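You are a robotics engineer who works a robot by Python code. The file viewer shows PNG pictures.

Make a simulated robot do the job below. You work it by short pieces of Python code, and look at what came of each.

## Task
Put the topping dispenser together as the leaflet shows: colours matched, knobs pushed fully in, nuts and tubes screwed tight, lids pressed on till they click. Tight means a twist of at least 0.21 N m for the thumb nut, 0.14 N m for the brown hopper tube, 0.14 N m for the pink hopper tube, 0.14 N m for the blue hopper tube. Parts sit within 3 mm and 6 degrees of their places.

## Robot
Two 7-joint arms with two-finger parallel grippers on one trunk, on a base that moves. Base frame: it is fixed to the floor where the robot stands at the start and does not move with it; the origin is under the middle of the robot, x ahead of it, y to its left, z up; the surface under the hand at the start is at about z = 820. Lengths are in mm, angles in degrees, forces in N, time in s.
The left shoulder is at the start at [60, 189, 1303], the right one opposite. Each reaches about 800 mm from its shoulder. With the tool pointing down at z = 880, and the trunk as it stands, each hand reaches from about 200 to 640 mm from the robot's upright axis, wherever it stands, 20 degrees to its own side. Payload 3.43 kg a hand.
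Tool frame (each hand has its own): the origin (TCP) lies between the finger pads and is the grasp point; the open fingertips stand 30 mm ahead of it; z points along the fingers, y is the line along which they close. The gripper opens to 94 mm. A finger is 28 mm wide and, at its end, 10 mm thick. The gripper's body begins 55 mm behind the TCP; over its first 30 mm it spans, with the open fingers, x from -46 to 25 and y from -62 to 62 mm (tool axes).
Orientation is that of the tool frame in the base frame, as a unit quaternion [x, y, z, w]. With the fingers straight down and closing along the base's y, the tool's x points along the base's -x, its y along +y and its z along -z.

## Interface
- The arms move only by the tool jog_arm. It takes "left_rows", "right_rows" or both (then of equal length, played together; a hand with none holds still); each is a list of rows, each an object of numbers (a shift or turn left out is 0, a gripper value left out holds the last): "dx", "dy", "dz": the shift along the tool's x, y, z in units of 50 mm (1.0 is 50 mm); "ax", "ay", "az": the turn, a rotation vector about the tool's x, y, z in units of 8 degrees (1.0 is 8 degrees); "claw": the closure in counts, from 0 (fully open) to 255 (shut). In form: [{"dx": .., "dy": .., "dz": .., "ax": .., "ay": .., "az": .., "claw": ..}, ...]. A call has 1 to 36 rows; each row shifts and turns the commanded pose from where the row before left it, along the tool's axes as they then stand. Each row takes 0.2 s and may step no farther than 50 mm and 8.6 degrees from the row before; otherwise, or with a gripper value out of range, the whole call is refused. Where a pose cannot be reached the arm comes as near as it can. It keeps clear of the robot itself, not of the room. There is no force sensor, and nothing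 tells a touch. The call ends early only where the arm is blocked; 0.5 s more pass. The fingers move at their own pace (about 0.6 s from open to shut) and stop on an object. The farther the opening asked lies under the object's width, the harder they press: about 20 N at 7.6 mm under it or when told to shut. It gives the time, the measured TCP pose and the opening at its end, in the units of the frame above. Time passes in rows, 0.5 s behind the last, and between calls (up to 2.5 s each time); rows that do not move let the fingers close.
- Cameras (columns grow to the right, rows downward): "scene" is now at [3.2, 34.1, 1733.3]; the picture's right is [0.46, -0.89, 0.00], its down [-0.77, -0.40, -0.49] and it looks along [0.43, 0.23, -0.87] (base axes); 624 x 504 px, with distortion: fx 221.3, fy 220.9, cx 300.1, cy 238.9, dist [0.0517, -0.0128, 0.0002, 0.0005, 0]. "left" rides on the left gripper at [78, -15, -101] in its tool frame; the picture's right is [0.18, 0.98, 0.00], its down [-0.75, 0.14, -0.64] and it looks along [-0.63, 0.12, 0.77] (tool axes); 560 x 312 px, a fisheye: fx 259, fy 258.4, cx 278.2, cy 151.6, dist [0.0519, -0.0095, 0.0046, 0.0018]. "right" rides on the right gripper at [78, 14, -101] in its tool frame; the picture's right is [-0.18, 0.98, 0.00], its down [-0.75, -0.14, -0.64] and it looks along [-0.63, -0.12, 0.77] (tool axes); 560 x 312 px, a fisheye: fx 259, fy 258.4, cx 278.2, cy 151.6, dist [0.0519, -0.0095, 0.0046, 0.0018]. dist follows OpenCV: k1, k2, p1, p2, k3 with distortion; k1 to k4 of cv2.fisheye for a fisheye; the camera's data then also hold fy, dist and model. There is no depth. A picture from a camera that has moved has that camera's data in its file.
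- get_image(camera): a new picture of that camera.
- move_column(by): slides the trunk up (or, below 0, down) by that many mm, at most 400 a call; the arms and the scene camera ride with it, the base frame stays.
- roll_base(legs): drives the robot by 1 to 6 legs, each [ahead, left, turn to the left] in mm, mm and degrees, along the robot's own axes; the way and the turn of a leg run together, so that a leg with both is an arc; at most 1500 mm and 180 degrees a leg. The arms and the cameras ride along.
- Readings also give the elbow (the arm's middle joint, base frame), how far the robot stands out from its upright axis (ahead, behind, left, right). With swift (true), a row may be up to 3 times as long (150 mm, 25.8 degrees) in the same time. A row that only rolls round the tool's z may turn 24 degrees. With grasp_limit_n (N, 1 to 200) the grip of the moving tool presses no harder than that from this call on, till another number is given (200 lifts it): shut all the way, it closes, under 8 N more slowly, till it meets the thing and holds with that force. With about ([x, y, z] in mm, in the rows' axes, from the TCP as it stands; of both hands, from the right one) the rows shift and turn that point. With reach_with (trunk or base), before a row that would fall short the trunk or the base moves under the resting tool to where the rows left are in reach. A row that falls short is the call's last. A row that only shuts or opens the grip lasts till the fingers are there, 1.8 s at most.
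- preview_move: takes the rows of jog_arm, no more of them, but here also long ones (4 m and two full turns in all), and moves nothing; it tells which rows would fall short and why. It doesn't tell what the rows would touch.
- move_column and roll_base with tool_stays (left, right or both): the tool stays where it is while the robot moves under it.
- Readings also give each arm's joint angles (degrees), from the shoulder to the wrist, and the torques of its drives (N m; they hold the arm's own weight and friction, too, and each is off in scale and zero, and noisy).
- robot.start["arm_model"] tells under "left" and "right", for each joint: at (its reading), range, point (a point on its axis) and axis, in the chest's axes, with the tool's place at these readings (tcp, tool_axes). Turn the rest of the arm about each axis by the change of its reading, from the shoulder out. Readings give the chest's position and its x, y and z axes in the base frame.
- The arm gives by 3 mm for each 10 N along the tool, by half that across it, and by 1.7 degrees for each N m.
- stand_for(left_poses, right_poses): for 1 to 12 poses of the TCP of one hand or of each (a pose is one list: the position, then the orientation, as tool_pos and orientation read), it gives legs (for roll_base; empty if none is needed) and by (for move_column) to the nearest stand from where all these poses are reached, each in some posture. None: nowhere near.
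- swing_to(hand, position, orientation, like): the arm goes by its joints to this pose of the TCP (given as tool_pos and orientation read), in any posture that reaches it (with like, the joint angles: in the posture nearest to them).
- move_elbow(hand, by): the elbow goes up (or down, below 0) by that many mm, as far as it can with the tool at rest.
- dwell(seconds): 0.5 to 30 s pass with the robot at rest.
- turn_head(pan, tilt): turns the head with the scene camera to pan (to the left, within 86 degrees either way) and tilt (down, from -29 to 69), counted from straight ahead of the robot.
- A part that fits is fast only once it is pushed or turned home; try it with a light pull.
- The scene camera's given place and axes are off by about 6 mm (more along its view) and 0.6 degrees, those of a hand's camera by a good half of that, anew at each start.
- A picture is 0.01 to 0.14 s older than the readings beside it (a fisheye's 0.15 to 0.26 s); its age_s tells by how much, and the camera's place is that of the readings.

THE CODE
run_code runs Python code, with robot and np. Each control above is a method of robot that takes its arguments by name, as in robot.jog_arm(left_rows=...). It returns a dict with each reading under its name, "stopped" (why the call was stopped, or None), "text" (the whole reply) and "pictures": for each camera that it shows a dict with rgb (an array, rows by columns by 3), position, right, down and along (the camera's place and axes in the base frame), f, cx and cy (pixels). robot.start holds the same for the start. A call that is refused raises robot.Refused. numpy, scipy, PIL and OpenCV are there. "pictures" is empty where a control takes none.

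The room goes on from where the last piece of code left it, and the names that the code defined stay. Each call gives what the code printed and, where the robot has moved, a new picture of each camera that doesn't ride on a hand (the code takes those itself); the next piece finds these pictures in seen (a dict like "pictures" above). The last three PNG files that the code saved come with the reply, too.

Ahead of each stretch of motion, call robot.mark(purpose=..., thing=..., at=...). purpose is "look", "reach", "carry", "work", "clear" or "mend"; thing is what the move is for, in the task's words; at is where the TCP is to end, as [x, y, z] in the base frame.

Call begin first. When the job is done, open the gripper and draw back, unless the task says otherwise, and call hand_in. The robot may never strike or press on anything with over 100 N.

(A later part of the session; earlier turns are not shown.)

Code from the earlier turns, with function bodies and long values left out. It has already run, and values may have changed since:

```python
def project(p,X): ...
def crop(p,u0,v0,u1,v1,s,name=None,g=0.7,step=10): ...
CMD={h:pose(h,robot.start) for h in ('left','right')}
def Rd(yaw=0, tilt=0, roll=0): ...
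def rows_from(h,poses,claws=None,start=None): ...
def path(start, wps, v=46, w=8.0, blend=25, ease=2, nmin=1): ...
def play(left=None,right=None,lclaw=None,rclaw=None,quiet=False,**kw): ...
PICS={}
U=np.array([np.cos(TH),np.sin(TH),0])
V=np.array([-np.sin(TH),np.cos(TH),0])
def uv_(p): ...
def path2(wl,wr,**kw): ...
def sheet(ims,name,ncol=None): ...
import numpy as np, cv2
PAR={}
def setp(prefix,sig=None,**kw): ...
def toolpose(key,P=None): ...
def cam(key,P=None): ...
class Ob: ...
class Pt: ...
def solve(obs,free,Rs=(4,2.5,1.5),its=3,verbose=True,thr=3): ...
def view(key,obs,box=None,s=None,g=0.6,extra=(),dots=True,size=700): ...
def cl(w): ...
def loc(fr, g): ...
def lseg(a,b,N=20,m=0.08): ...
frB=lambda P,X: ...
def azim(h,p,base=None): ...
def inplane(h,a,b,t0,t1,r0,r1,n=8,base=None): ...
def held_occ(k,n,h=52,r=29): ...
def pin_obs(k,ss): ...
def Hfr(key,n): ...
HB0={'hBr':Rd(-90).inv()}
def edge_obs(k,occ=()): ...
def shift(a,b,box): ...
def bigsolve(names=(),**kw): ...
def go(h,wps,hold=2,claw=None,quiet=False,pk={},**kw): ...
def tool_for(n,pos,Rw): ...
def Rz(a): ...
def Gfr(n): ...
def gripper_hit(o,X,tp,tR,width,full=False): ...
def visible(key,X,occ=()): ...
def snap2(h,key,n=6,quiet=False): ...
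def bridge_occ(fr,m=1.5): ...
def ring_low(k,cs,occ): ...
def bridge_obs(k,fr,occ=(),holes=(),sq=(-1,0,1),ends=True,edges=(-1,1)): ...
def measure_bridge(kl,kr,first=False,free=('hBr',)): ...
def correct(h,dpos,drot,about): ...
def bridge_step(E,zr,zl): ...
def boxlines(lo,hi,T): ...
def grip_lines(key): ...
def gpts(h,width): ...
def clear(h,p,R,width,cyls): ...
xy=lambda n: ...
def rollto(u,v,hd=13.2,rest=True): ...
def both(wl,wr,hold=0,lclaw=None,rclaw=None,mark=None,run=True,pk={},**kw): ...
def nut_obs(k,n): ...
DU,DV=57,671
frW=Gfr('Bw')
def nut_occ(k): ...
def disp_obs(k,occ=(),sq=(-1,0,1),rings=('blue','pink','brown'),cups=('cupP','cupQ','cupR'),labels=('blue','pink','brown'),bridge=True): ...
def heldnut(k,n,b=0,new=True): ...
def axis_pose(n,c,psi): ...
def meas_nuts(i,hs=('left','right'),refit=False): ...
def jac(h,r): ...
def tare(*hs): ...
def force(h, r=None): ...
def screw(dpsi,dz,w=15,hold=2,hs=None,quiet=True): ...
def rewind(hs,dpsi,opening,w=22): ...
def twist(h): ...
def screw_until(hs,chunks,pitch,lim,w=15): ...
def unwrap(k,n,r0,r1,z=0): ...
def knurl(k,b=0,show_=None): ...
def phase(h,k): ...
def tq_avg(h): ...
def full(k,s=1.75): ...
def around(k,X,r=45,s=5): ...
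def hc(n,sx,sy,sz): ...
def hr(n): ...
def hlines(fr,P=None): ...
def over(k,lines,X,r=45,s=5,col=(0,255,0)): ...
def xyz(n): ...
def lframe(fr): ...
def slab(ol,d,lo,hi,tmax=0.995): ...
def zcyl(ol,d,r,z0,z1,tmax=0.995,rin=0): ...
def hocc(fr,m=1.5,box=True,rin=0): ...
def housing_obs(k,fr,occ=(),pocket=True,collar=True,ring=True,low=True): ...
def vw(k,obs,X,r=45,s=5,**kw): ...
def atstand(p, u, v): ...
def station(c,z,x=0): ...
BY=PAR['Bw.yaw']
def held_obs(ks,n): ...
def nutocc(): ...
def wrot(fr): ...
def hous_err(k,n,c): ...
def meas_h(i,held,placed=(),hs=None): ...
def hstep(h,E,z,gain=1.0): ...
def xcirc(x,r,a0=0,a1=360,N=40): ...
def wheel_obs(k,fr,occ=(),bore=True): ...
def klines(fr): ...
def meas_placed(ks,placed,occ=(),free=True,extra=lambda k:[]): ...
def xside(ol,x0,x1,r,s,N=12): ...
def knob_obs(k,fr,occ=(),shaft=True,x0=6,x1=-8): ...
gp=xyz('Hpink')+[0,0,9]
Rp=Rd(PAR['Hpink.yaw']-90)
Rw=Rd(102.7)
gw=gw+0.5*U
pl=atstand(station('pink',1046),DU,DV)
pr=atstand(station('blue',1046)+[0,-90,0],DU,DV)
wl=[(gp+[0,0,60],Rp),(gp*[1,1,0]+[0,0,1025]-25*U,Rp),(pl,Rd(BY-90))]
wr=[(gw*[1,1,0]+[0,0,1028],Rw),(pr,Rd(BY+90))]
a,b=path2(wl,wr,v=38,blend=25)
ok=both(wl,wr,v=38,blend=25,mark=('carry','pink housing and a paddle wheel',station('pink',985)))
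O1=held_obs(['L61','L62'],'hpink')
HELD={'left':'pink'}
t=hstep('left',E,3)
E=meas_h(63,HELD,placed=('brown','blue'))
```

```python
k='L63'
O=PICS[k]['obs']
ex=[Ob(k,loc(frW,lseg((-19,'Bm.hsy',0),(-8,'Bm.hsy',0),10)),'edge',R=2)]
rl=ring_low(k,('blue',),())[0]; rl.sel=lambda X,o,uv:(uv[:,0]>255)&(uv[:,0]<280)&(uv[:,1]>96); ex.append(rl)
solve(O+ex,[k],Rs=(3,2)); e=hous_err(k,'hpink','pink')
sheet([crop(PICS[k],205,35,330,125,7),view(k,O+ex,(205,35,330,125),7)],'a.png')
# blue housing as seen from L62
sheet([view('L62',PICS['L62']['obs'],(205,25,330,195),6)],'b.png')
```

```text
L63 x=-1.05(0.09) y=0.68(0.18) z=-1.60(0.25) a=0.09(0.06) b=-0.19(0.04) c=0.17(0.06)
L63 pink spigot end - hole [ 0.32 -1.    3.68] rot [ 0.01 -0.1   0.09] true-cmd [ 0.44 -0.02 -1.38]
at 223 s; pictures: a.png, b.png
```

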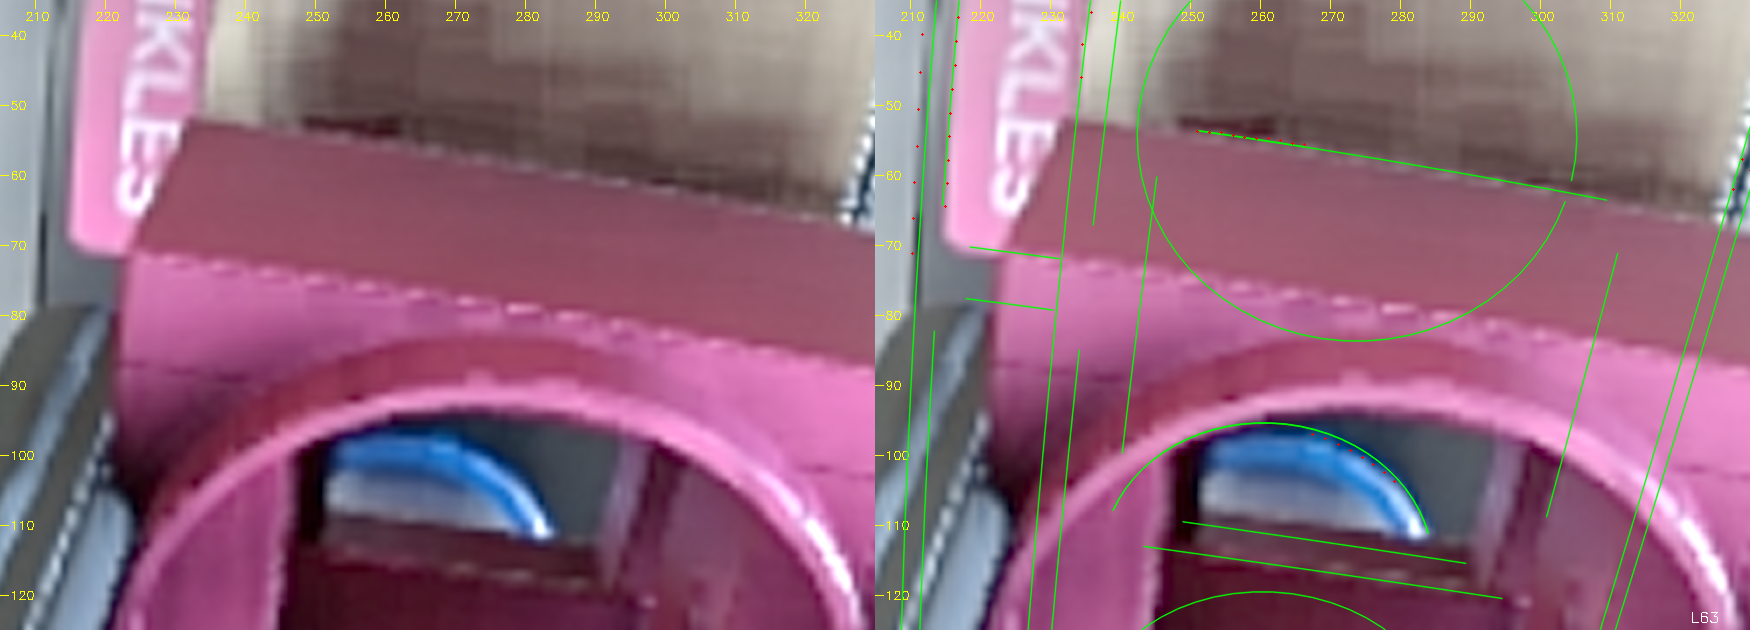

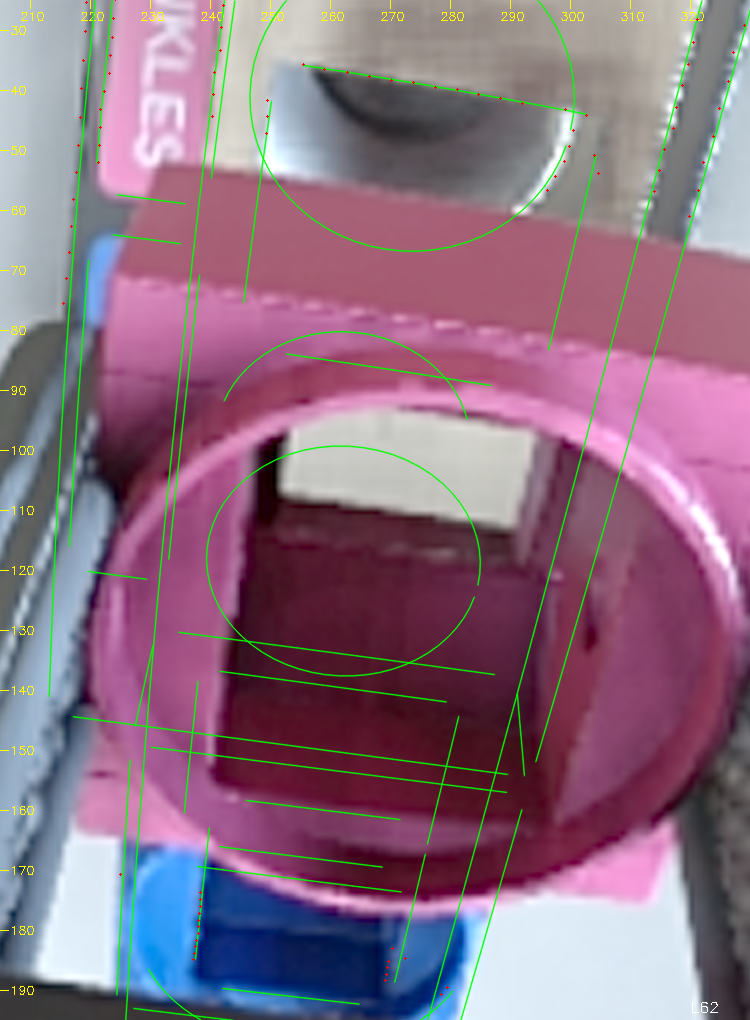

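```python
E['left']=(np.array([0.3,-0.4,3.5]),e[1]*0,e[2])
robot.mark(purpose='carry',thing='pink housing',at=list(map(float,hstep('left',E,-13.6)[0])))
w=[hstep('left',E,1.5),hstep('left',E,-5)]; fin=hstep('left',E,-15.3)
go('left',w,v=3,blend=0.5,ease=0,hold=0); F=force('left')
if F[2]>-4:
    go('left',[fin],v=4,ease=0,hold=1); force('left')
E=meas_h(64,HELD,placed=('brown','blue'))
```

```text
t 223.7 stopped None base [-94.2, 665.8, 13.0] chest [-95.0, 663.8, 1253.9]
left [344.3 768.5 994.6] err [ 0.7  1.8 -0.3] rot [-0.06 -0.14  0.07] w 55.2 q [-26.0, 37.3, 30.7, 79.1, -0.7, 32.3, -77.4] tq [-0.32, -12.92, -9.27, -4.09, -0.06, -0.19, 0.11]
left F [-0.6 -0.4 -0.4] M [ 0.2  -0.17  0.04] tq7 0.11 q7 -77.4
t 224.6 stopped None base [-94.2, 665.8, 13.0] chest [-95.2, 663.5, 1253.9]
left [344.1 767.  986.1] err [0.5 0.3 1.5] rot [-0.22 -0.14  0.07] w 55.2 q [-25.9, 38.5, 30.9, 78.4, -0.4, 31.4, -77.7] tq [0.42, -11.94, -7.57, -2.91, -0.05, 0.19, 0.05]
left F [-2.5  1.1 -2.3] M [ 0.02 -0.19  0.  ] tq7 0.05 q7 -77.7
L64 pink spigot end - hole [  1.18   0.46 -14.65] rot [-0.29  0.1  -0.03] true-cmd [ 1.78  1.29 -0.91]
at 225 s; pictures: scene, a.png
```

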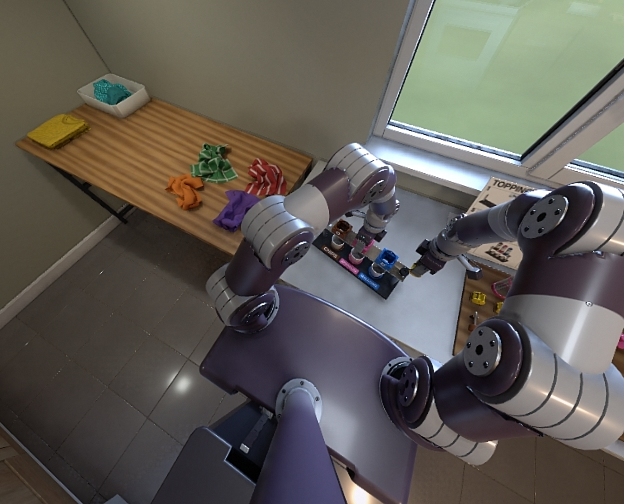

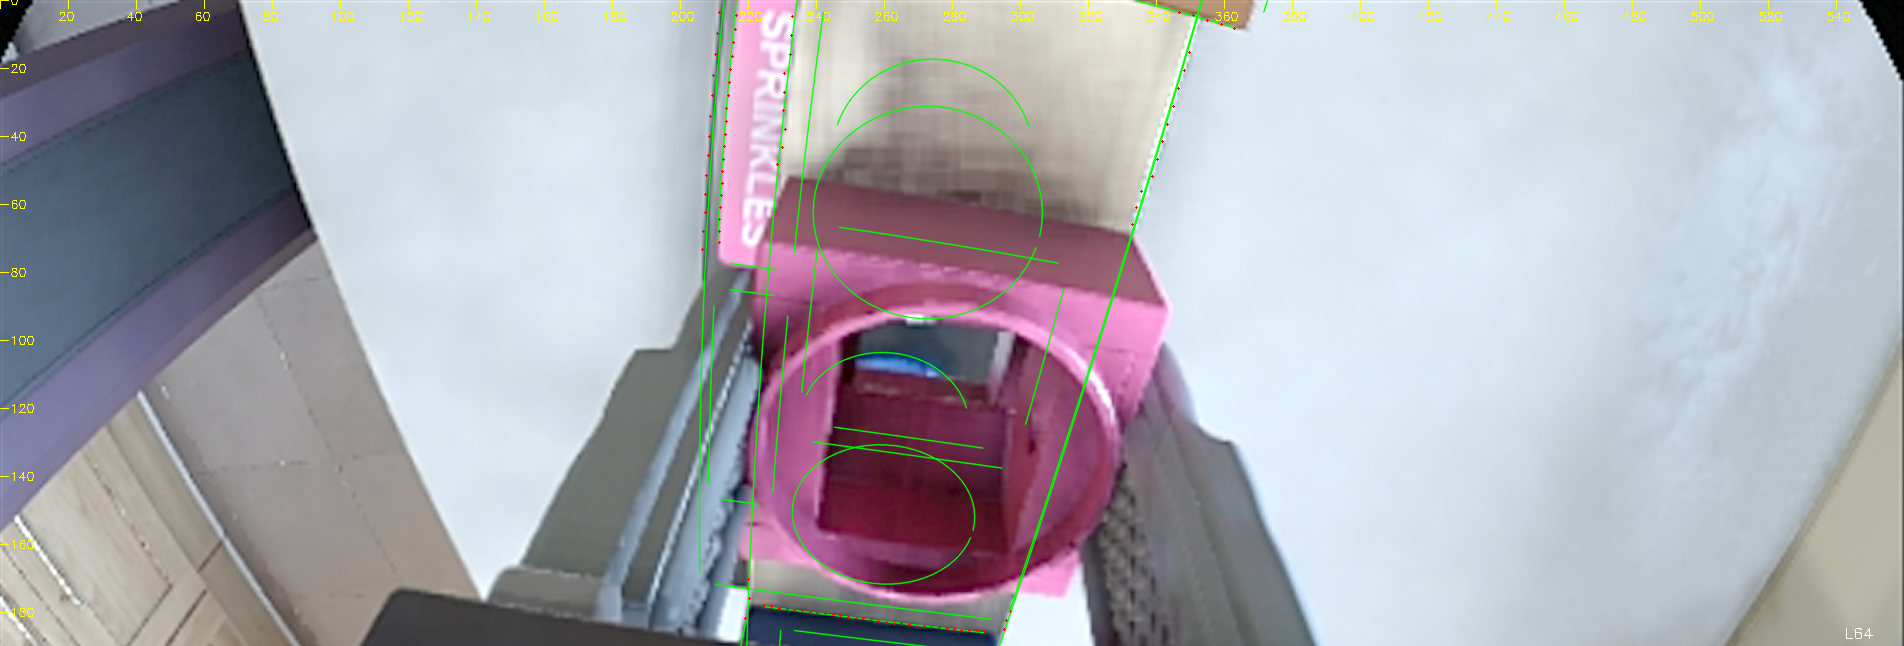

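```python
HB0['hw']=Rd(90).inv(); setp('hw',x=(0,3),y=(0,1),z=(39.3,1),a=(0,0.3),b=(0,0.01),c=(0,0.3))
robot.mark(purpose='clear',thing='pink housing',at=list(map(float,CMD['left'][0]+[0,0,50])))
play(left=[(CMD['left'][0]+[-0.6,0,1],CMD['left'][1])],lclaw=[cl(70)],quiet=True)
TU,TV=58,140
pl=atstand(np.r_[(558*U+(136.5+185)*V)[:2],1032],TU,TV)
a=path(CMD['left'],[(CMD['left'][0]*[1,1,0]+[0,0,1032],CMD['left'][1]),(pl,Rd(12.7-90))],v=40,blend=15)
tr=station('pink',1050)
b=[CMD['right']]*3+path(CMD['right'],[(tr,Rd(BY+90))],v=36)
n=max(len(a),len(b))+2; a+=[a[-1]]*(n-len(a)); b+=[b[-1]]*(n-len(b))
for x,y in zip(a,b): print(np.round(x[0]),np.round(y[0]),round(np.linalg.norm(x[0]-y[0])))
t=robot.preview_move(left_rows=rows_from('left',a),right_rows=rows_from('right',b))['text']; print(t)
if 'every row' in t:
    robot.mark(purpose='carry',thing='paddle wheel',at=list(map(float,station('pink',1015))))
    play(left=a,right=b,lclaw=[None]*4+[cl(40)])
    snap2('left','L65'); snap2('right','R65'); sheet([full('L65'),full('R65')],'a.png')
```

```text
[343. 767. 999.] [ 347.  583. 1045.] 189
[ 343.  768. 1024.] [ 347.  583. 1045.] 186
[ 344.  799. 1032.] [ 347.  583. 1045.] 216
[ 345.  838. 1032.] [ 347.  593. 1046.] 245
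[ 347.  877. 1032.] [ 347.  614. 1046.] 263
[ 348.  916. 1032.] [ 346.  645. 1047.] 271
[ 349.  942. 1032.] [ 346.  676. 1048.] 267
[ 349.  955. 1032.] [ 346.  707. 1048.] 249
[ 349.  955. 1032.] [ 345.  737. 1049.] 218
[ 349.  955. 1032.] [ 345.  758. 1050.] 198
[ 349.  955. 1032.] [ 345.  768. 1050.] 188
[ 349.  955. 1032.] [ 345.  768. 1050.] 188
[ 349.  955. 1032.] [ 345.  768. 1050.] 188
every row is in reach
t 229.1 stopped None base [-94.2, 665.8, 13.0] chest [-94.5, 665.8, 1255.4]
left [ 349.   955.3 1031.9] err [-0.2  0.3 -0.1] rot [-0.18  0.14  0.21] w 40.3 q [-1.0, 33.8, 28.4, 79.9, 0.2, 37.9, -89.6] tq [-0.25, -13.23, -9.3, -4.21, 0.02, -0.14, 0.08]
right [ 344.2  769.  1049.5] err [-0.7  0.8 -0.5] rot [ 0.08 -0.08  0.19] w 29.8 q [-25.6, 31.6, 26.6, 82.8, 0.1, 38.9, -51.1] tq [-2.11, -8.97, -8.82, -5.86, 0.17, 0.25, 0.02]
L65 tool-cmd [-0.2  0.3 -0.1] camtcp-cmd [ 0.3  0.7 -0.5]
R65 tool-cmd [-0.7  0.8 -0.5] camtcp-cmd [-0.7  1.  -0.9]
at 229 s; pictures: scene, a.png
```

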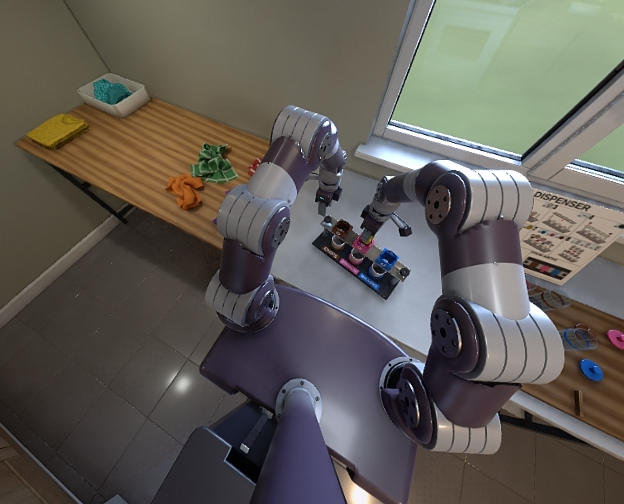

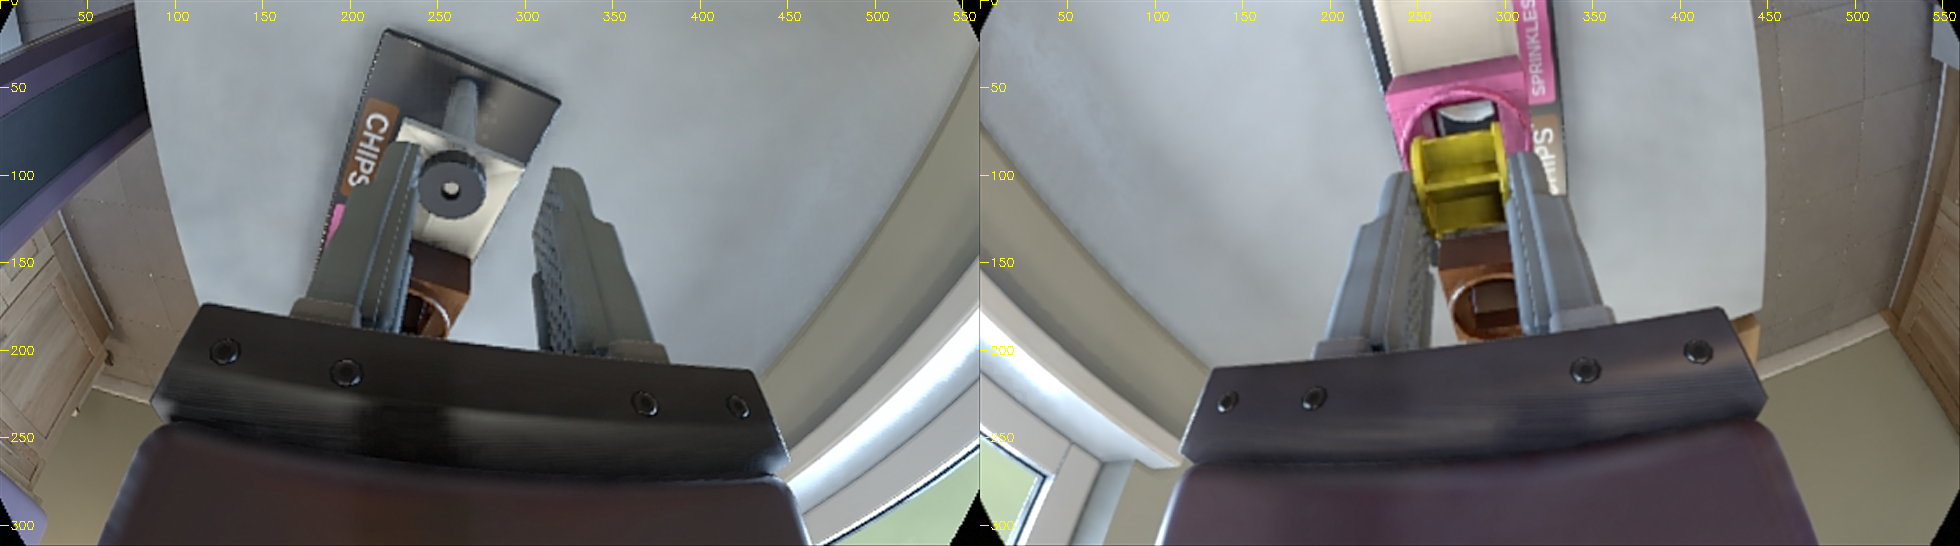

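```python
def wocc(fr,m=1.5):
    def f(o,X):
        O,M=lframe(fr); ol=M@(o-O); d=(X-o)@M.T; return zcyl(ol[[1,2,0]],d[:,[1,2,0]],PAR['Wm.r']+m,-PAR['Wm.hl']-m,PAR['Wm.hl']+m)
    return f
def wheel_obs2(k,fr,occ=()):
    O,M=lframe(fr); ol=M@(cam(k)['position']-O); out=wheel_obs(k,fr,occ)
    for s in(-1,1):
        for t in(-1,1):
            out.append(Ob(k,loc(fr,xside(ol,lambda P,s=s:s*(P['Wm.hl']-0.2),lambda P,s=s:s*(P['Wm.hl']-2.2),'Wm.r',t,4)),'wend',occ=occ,R=2.5))
    return out
def nofinger(obs):
    return obs
setp('Wm',hl=(15.2,0.3),r=(18.1,0.3))
O1=[o for k in ('R62','R65') for o in wheel_obs2(k,Hfr(k,'hw'))]
solve(O1,['hw','Wm.hl','Wm.r'],Rs=(4,3,2,1.5))
PAR['Wpink.x']+=0.8
meas_placed(['R65'],['brown','blue','pink'],occ=[wocc(Hfr('R65','hw'),2)])
sheet([view(k,O1+PICS['R65']['obs'],(220,20,335,150),8) for k in ['R62','R65']],'b.png')
```

```text
hw x=1.09(0.53) y=-0.64(0.15) z=38.72(0.89) a=0.10(0.29) b=-0.00(0.01) c=0.04(0.29)
Wm.hl =15.47(0.13)
Wm.r =18.28(0.21)
brown off hole [-0.75  0.54 27.89] yaw -0.66
blue off hole [ 0.   -0.02 27.84] yaw 0.0
pink off hole [ 0.71  1.47 27.7 ] yaw -0.11
R65 true-cmd [-0.16  1.29 -0.98]
at 229 s; pictures: a.png, b.png
```

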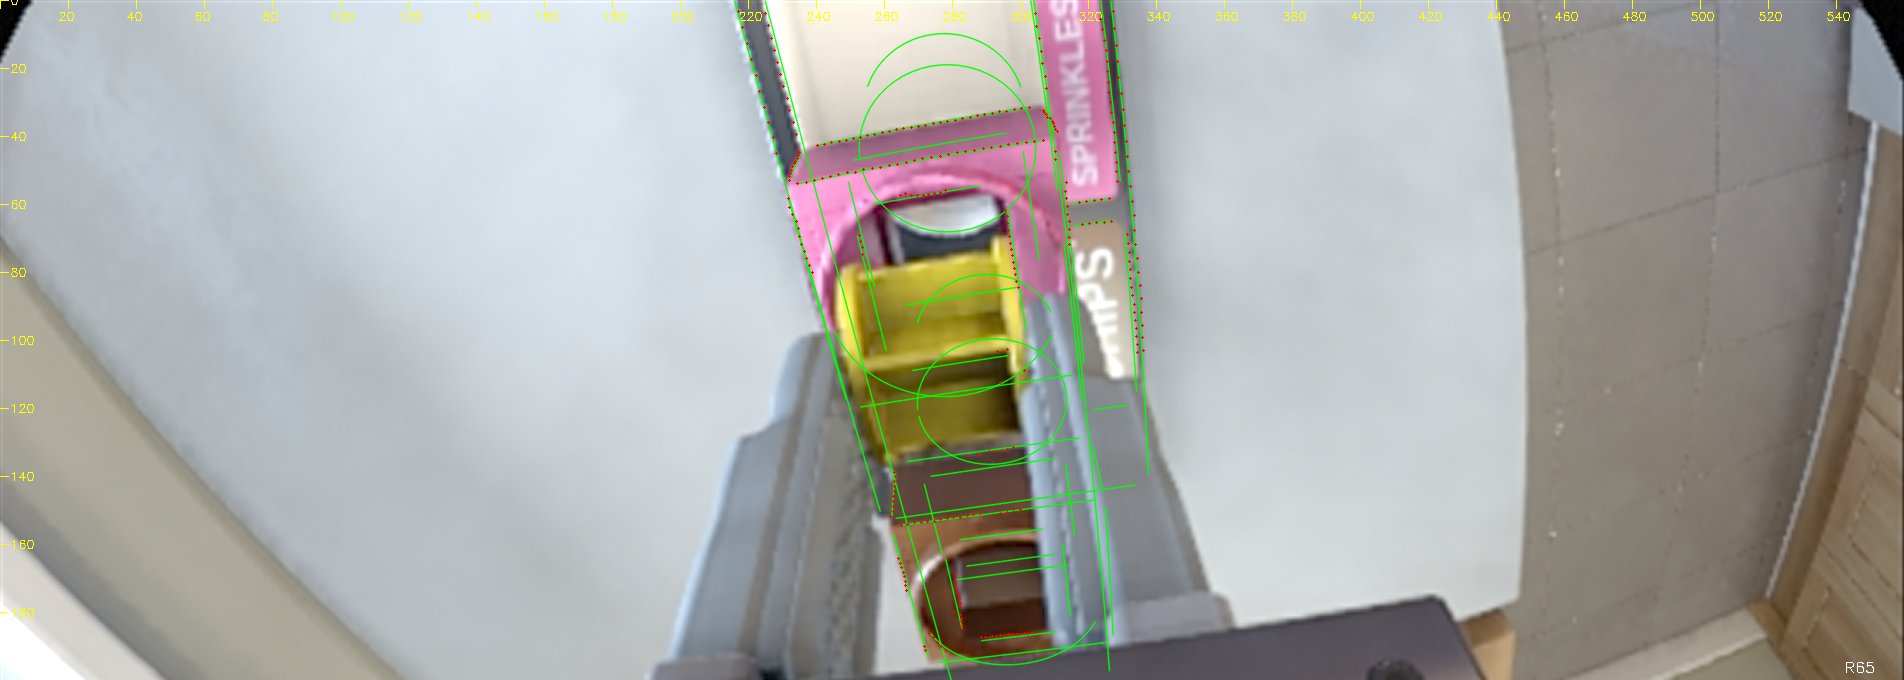

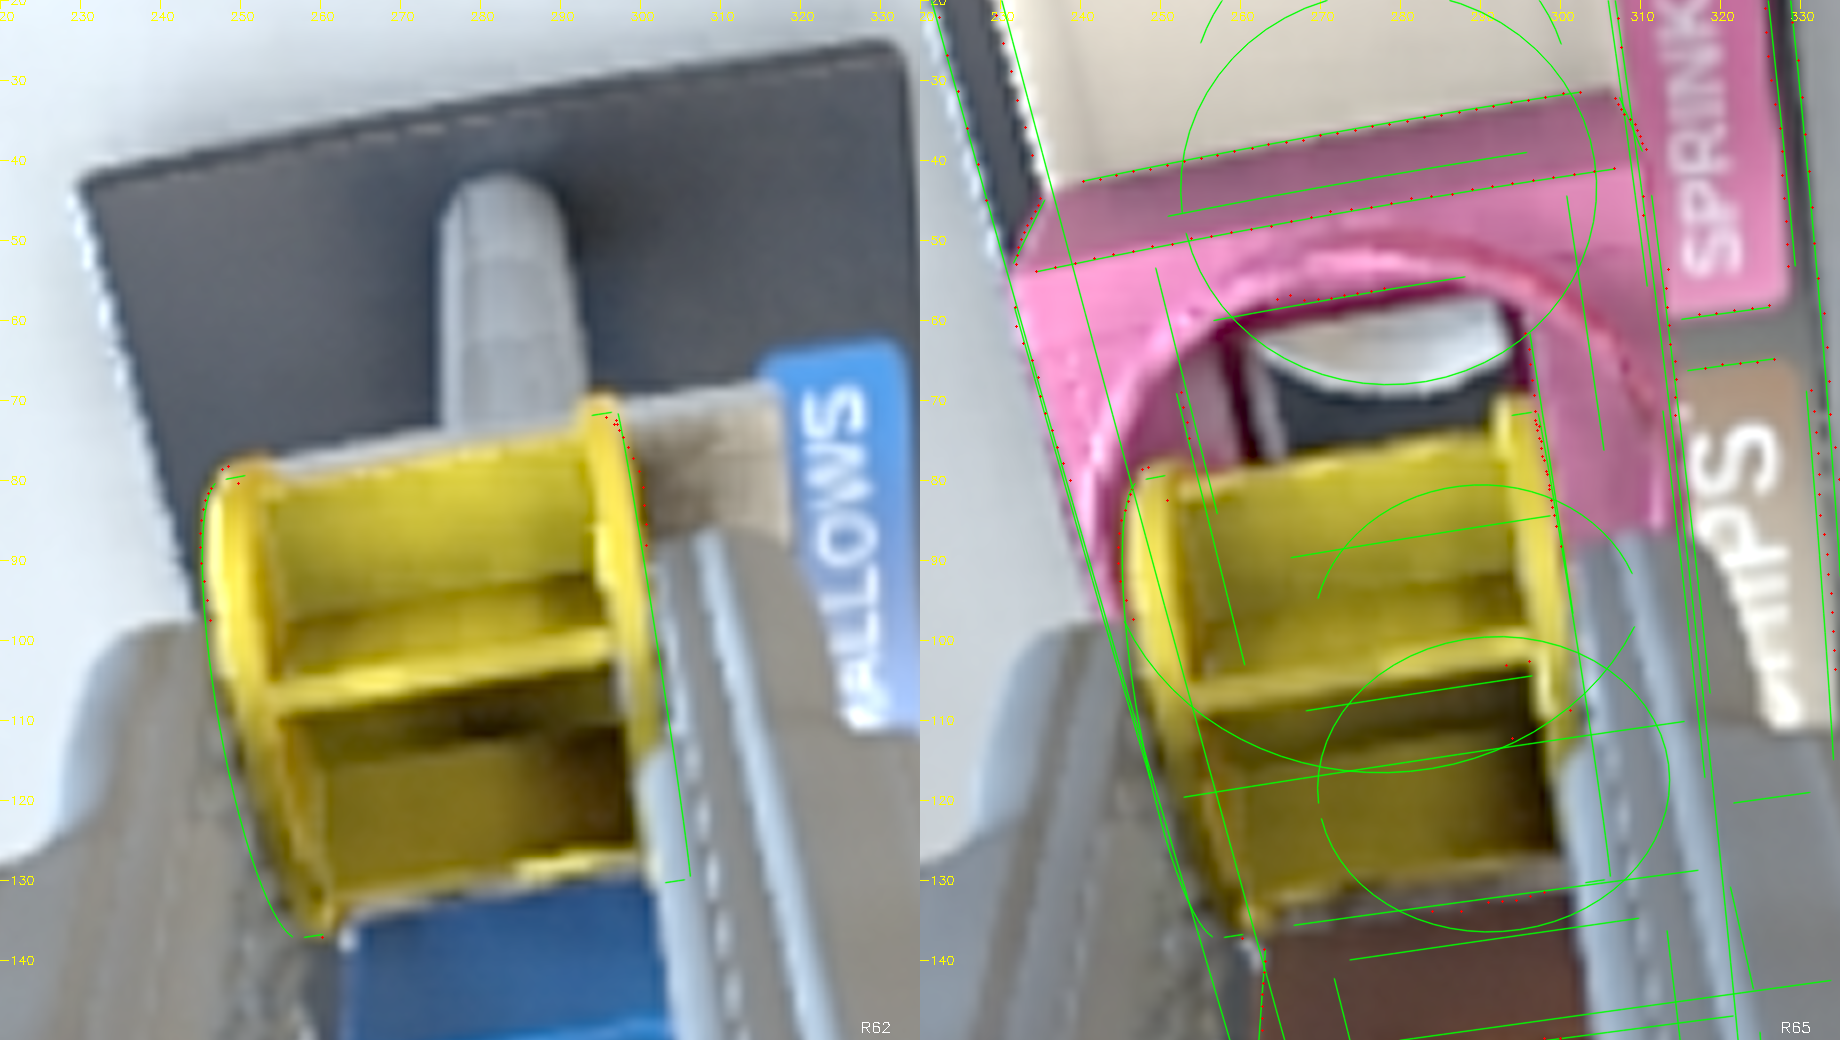

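```python
def wend_pt(k,fr,s,t,uv):
    def f(P,o=None):
        O,M=lframe(fr); ol=M@(cam(k)['position']-O); return fr(P,xside(ol,lambda P:s*(P['Wm.hl']-1.2),lambda P:s*(P['Wm.hl']-1.2),'Wm.r',t,2)(P))[0]
    return f
k='R65'; fr=Hfr(k,'hw')
for s in(-1,1):
    for t in(-1,1): print(s,t,project(cam(k),wend_pt(k,fr,s,t,None)(PAR)))
def endpts(k,fr,uvs):
    out=[]
    for uv in uvs:
        s,t=min([(s,t) for s in(-1,1) for t in(-1,1)],key=lambda q:np.linalg.norm(project(cam(k),wend_pt(k,fr,*q,None)(PAR))-uv)); out.append(Pt(k,wend_pt(k,fr,s,t,None),uv,0.4))
    return out
EP=endpts(k,fr,[(249.6,77.8),(294.4,69.6),(259.5,137.3)])
setp('Wm',r=(18.4,0.4)); setp('hw',z=(39.3,0.7))
solve(O1+EP,['hw','Wm.hl','Wm.r'],Rs=(2,1.5))
def wheel_err(k,n,c):
    fr=Hfr(k,n); O,M=lframe(Gfr('W'+c)); p=fr(PAR,np.zeros((1,3)))[0]; e=M@(p-O)
    ax=M@(fr(PAR,np.array([[1,0,0]]))[0]-p); rv=np.degrees([0,-ax[2],ax[1]]); print(k,c,'wheel centre in housing',np.round(e,2),'rot',np.round(rv,2),'true-cmd',np.round(toolpose(k)[0]-PICS[k]['cmd'][0],2)); return e,rv,p
E={'right':wheel_err('R65','hw','pink')}
t=hstep('right',E,21.5)
robot.mark(purpose='carry',thing='paddle wheel',at=list(map(float,t[0])))
go('right',[t],v=8); snap2('right','R66',quiet=True); tare()
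meas_placed(['R66'],['brown','blue','pink'],occ=[wocc(Hfr('R66','hw'),2)],free=False)
E={'right':wheel_err('R66','hw','pink')}
sheet([crop(PICS['R66'],220,20,335,150,8),view('R66',PICS['R66']['obs'],(220,20,335,150),8)],'b.png')
```

```text
-1 -1 [304.32 130.09]
-1 1 [295.16  71.67]
1 -1 [259.15 136.93]
1 1 [249.35  79.62]
hw x=1.48(0.38) y=-0.47(0.11) z=39.06(0.66) a=0.15(0.26) b=-0.00(0.01) c=-0.15(0.24)
Wm.hl =15.26(0.09)
Wm.r =18.95(0.14)
R65 pink wheel centre in housing [-0.16 -1.61 33.87] rot [ 0.   -0.5   0.26] true-cmd [-0.16  1.29 -0.98]
t 230.0 stopped None base [-94.2, 665.8, 13.0] chest [-94.5, 665.8, 1255.4]
right [ 344.   771.3 1037.3] err [-1.4  1.5 -0.3] rot [-0.16 -0.34  0.28] w 29.8 q [-25.8, 33.2, 27.0, 81.9, 0.1, 37.9, -50.6] tq [-1.9, -9.68, -8.99, -5.73, 0.14, 0.25, 0.06]
brown off hole [-0.75  0.54 27.89] yaw -0.66
blue off hole [ 0.   -0.02 27.84] yaw 0.0
pink off hole [ 0.71  1.47 27.7 ] yaw -0.11
R66 true-cmd [-0.29  1.67 -1.09]
R66 pink wheel centre in housing [ 0.05  0.24 21.39] rot [ 0.   -0.28 -0.05] true-cmd [-0.29  1.67 -1.09]
at 230 s; pictures: scene, a.png, b.png
```

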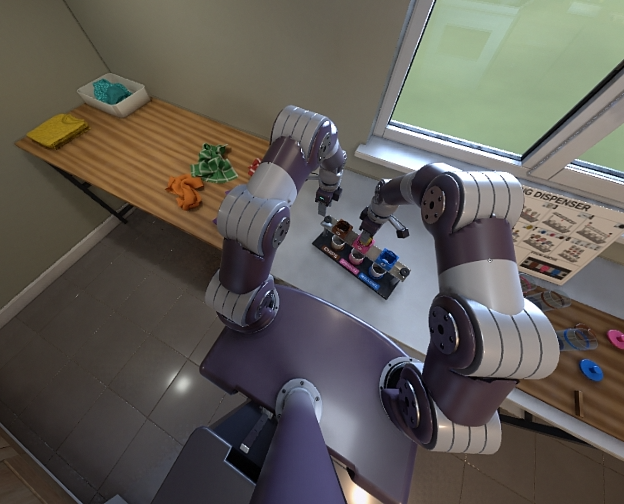

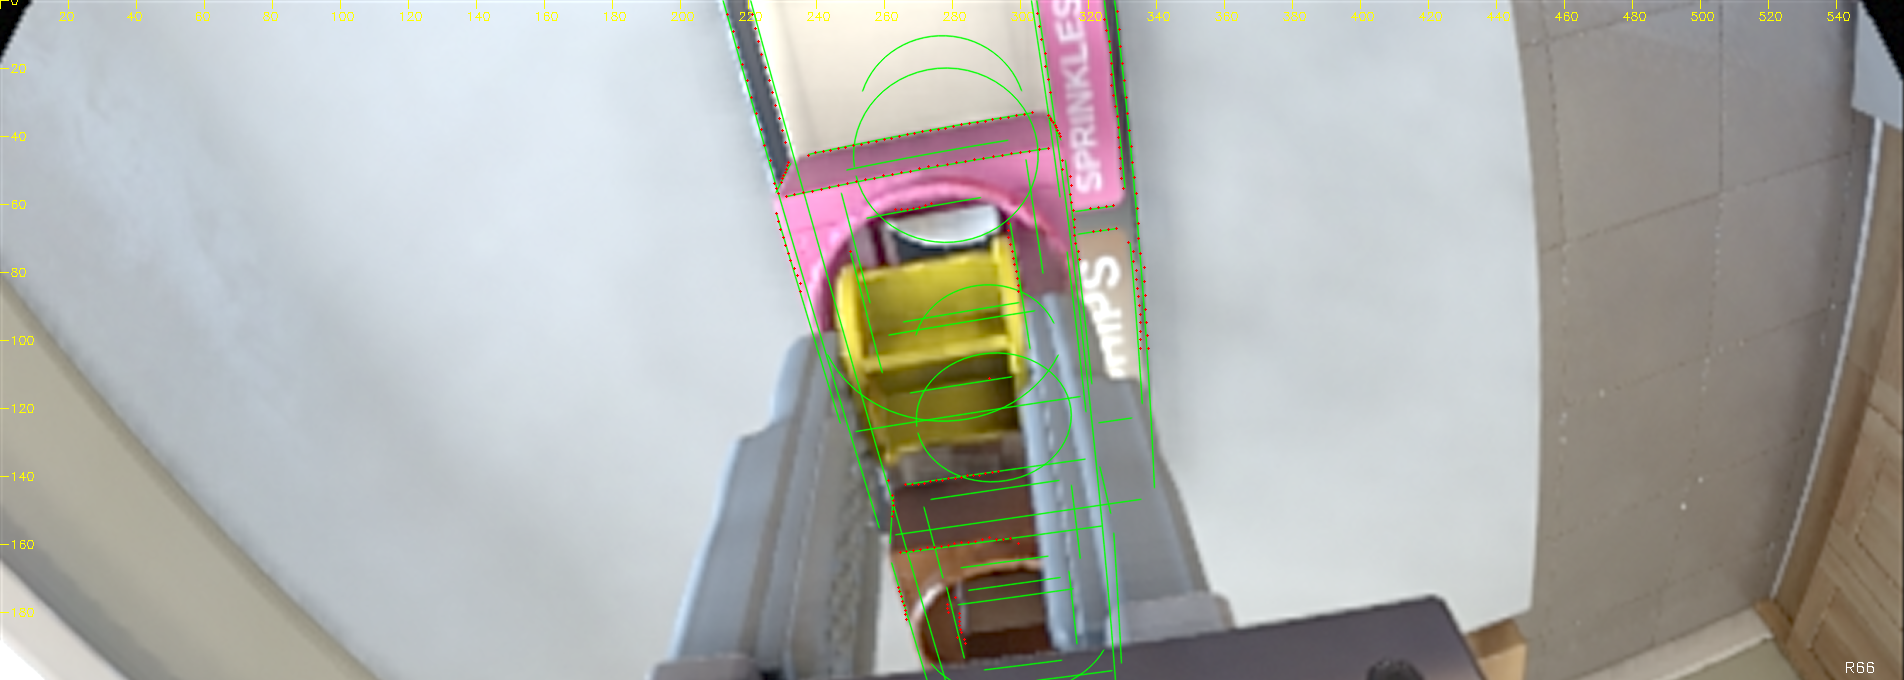

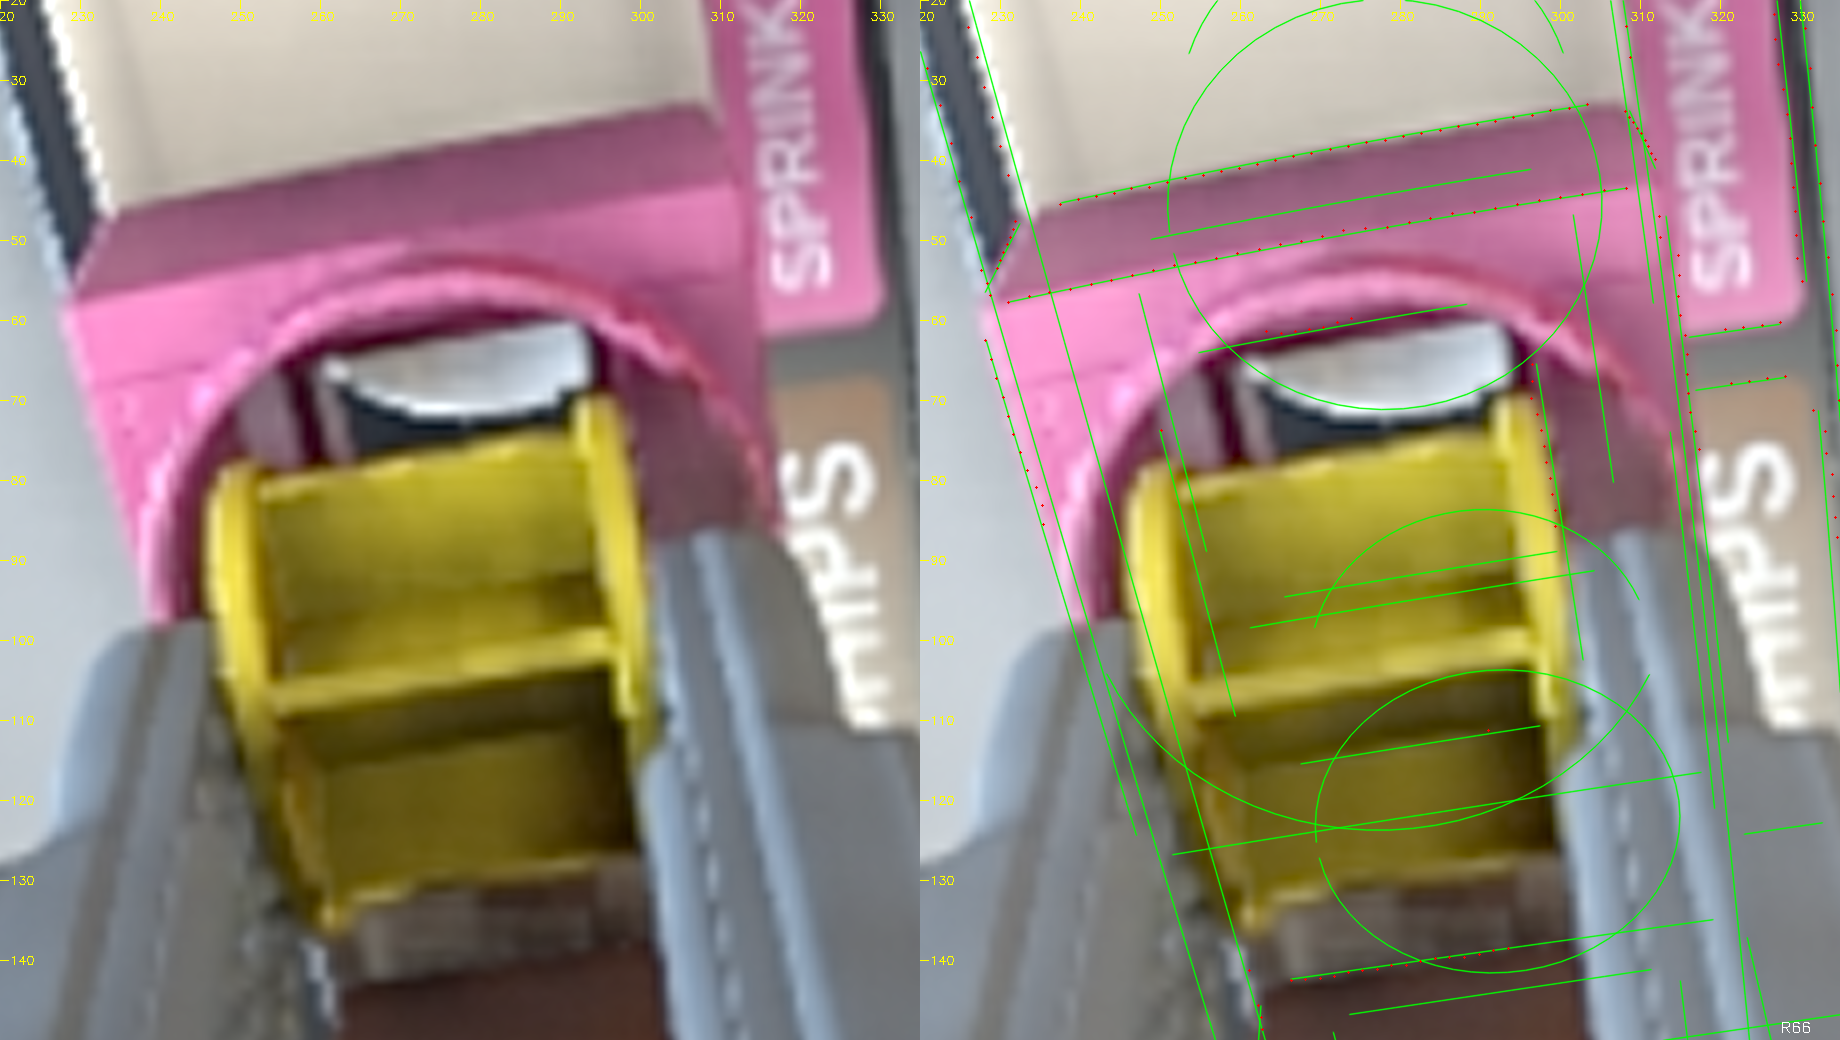

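```python
fin=hstep('right',E,-0.3,0)
robot.mark(purpose='carry',thing='paddle wheel',at=list(map(float,fin[0])))
go('right',[hstep('right',E,14.5,0)],v=3,ease=0,hold=0,quiet=True); F=force('right')
if F[2]>-3:
    go('right',[fin],v=5,ease=0,hold=2); force('right')
snap2('right','R67',quiet=True)
meas_placed(['R67'],['brown','blue','pink'],occ=[wocc(Hfr('R67','hw'),2)],free=False)
E={'right':wheel_err('R67','hw','pink')}
sheet([crop(PICS['R67'],220,20,335,150,8),view('R67',PICS['R67']['obs'],(220,20,335,150),8)],'a.png')
```

```text
right F [ 0.2  0.9 -0.6] M [0.06 0.06 0.06] tq7 -0.01 q7 -50.6
t 232.1 stopped None base [-94.2, 665.8, 13.0] chest [-94.9, 665.6, 1255.4]
right [ 345.   772.  1015.5] err [-0.4  2.2 -0.4] rot [-0.08 -0.42  0.28] w 29.8 q [-25.8, 35.9, 28.0, 80.8, 0.1, 35.4, -50.5] tq [-2.3, -8.74, -8.06, -5.53, 0.2, 0.07, -0.01]
right F [ 0.1  1.1 -3.1] M [ 0.03 -0.    0.07] tq7 -0.01 q7 -50.5
brown off hole [-0.75  0.54 27.89] yaw -0.66
blue off hole [ 0.   -0.02 27.84] yaw 0.0
pink off hole [ 0.71  1.47 27.7 ] yaw -0.11
R67 true-cmd [-0.12  1.26  0.04]
R67 pink wheel centre in housing [ 0.25 -0.2   0.83] rot [ 0.   -0.31  0.03] true-cmd [-0.12  1.26  0.04]
at 232 s; pictures: scene, a.png
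```

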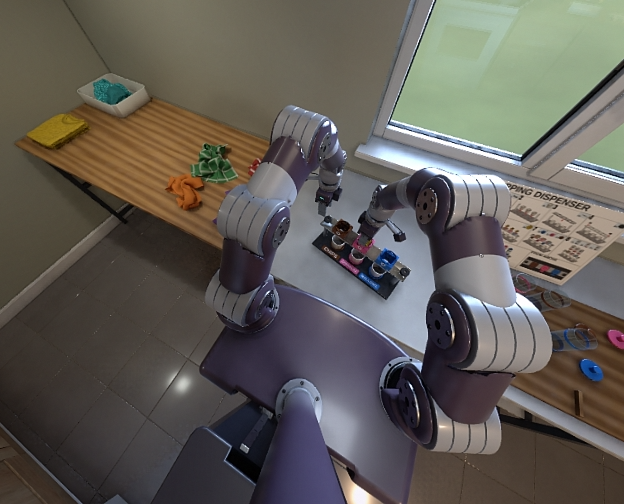

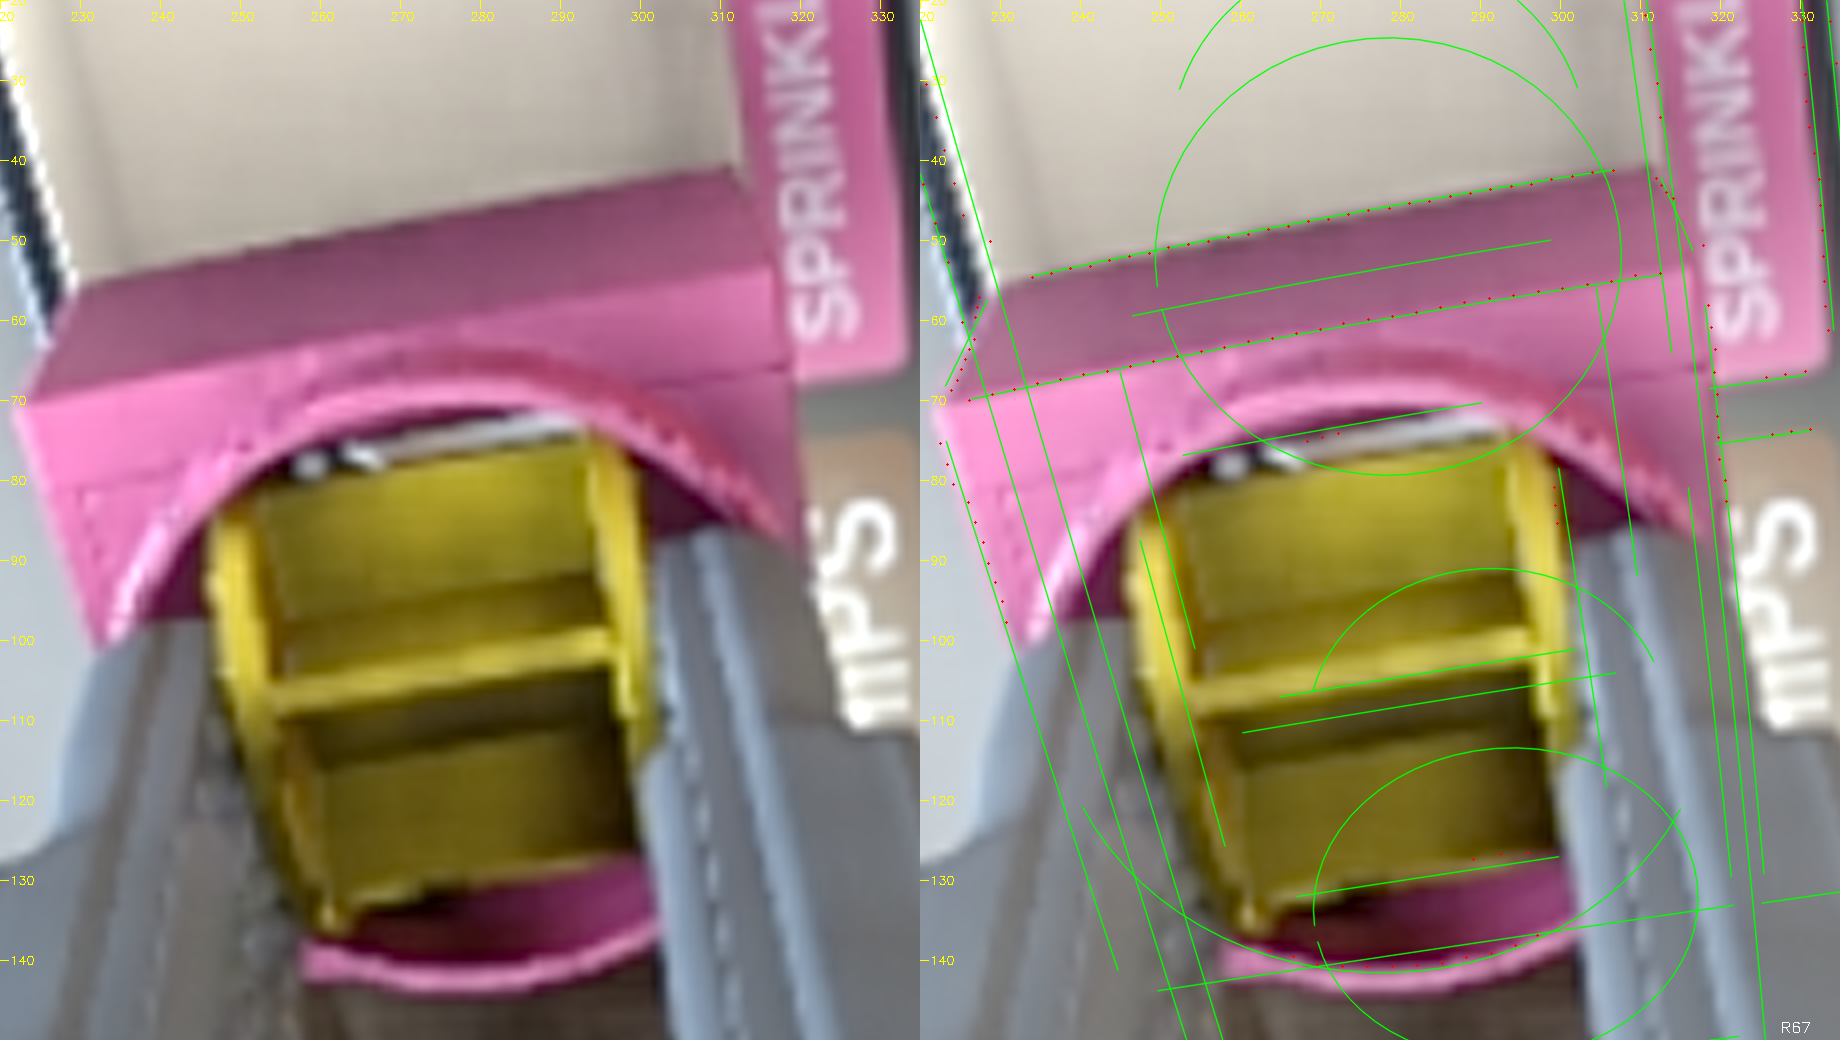

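```python
robot.mark(purpose='clear',thing='paddle wheel',at=list(map(float,CMD['right'][0]+[0,0,20])))
p,R=CMD['right']
play(right=[(p+[0,0,1.5],R)]*2,rclaw=[cl(39)],quiet=True)
pr=atstand(xyz('w1')*[1,1,0]+[0,0,1032]-8*V,TU,TV)
go('right',[(p*[1,1,0]+[0,0,1032],R),(pr,Rd(102.7))],v=30,blend=10)
snap2('right','R68',quiet=True); snap2('left','L68',quiet=True); sheet([full('R68',3)],'a.png')
```

```text
t 234.0 stopped None base [-94.2, 665.8, 13.0] chest [-94.5, 665.7, 1255.4]
right [ 391.4  770.4 1030.7] err [-2.2  1.2 -1.3] rot [ 0.18 -0.14  0.12] w 38.6 q [-22.1, 41.0, 23.3, 72.9, 0.1, 42.6, -67.5] tq [-2.06, -9.94, -9.4, -6.49, 0.09, 0.3, 0.05]
at 234 s; pictures: scene, a.png
```

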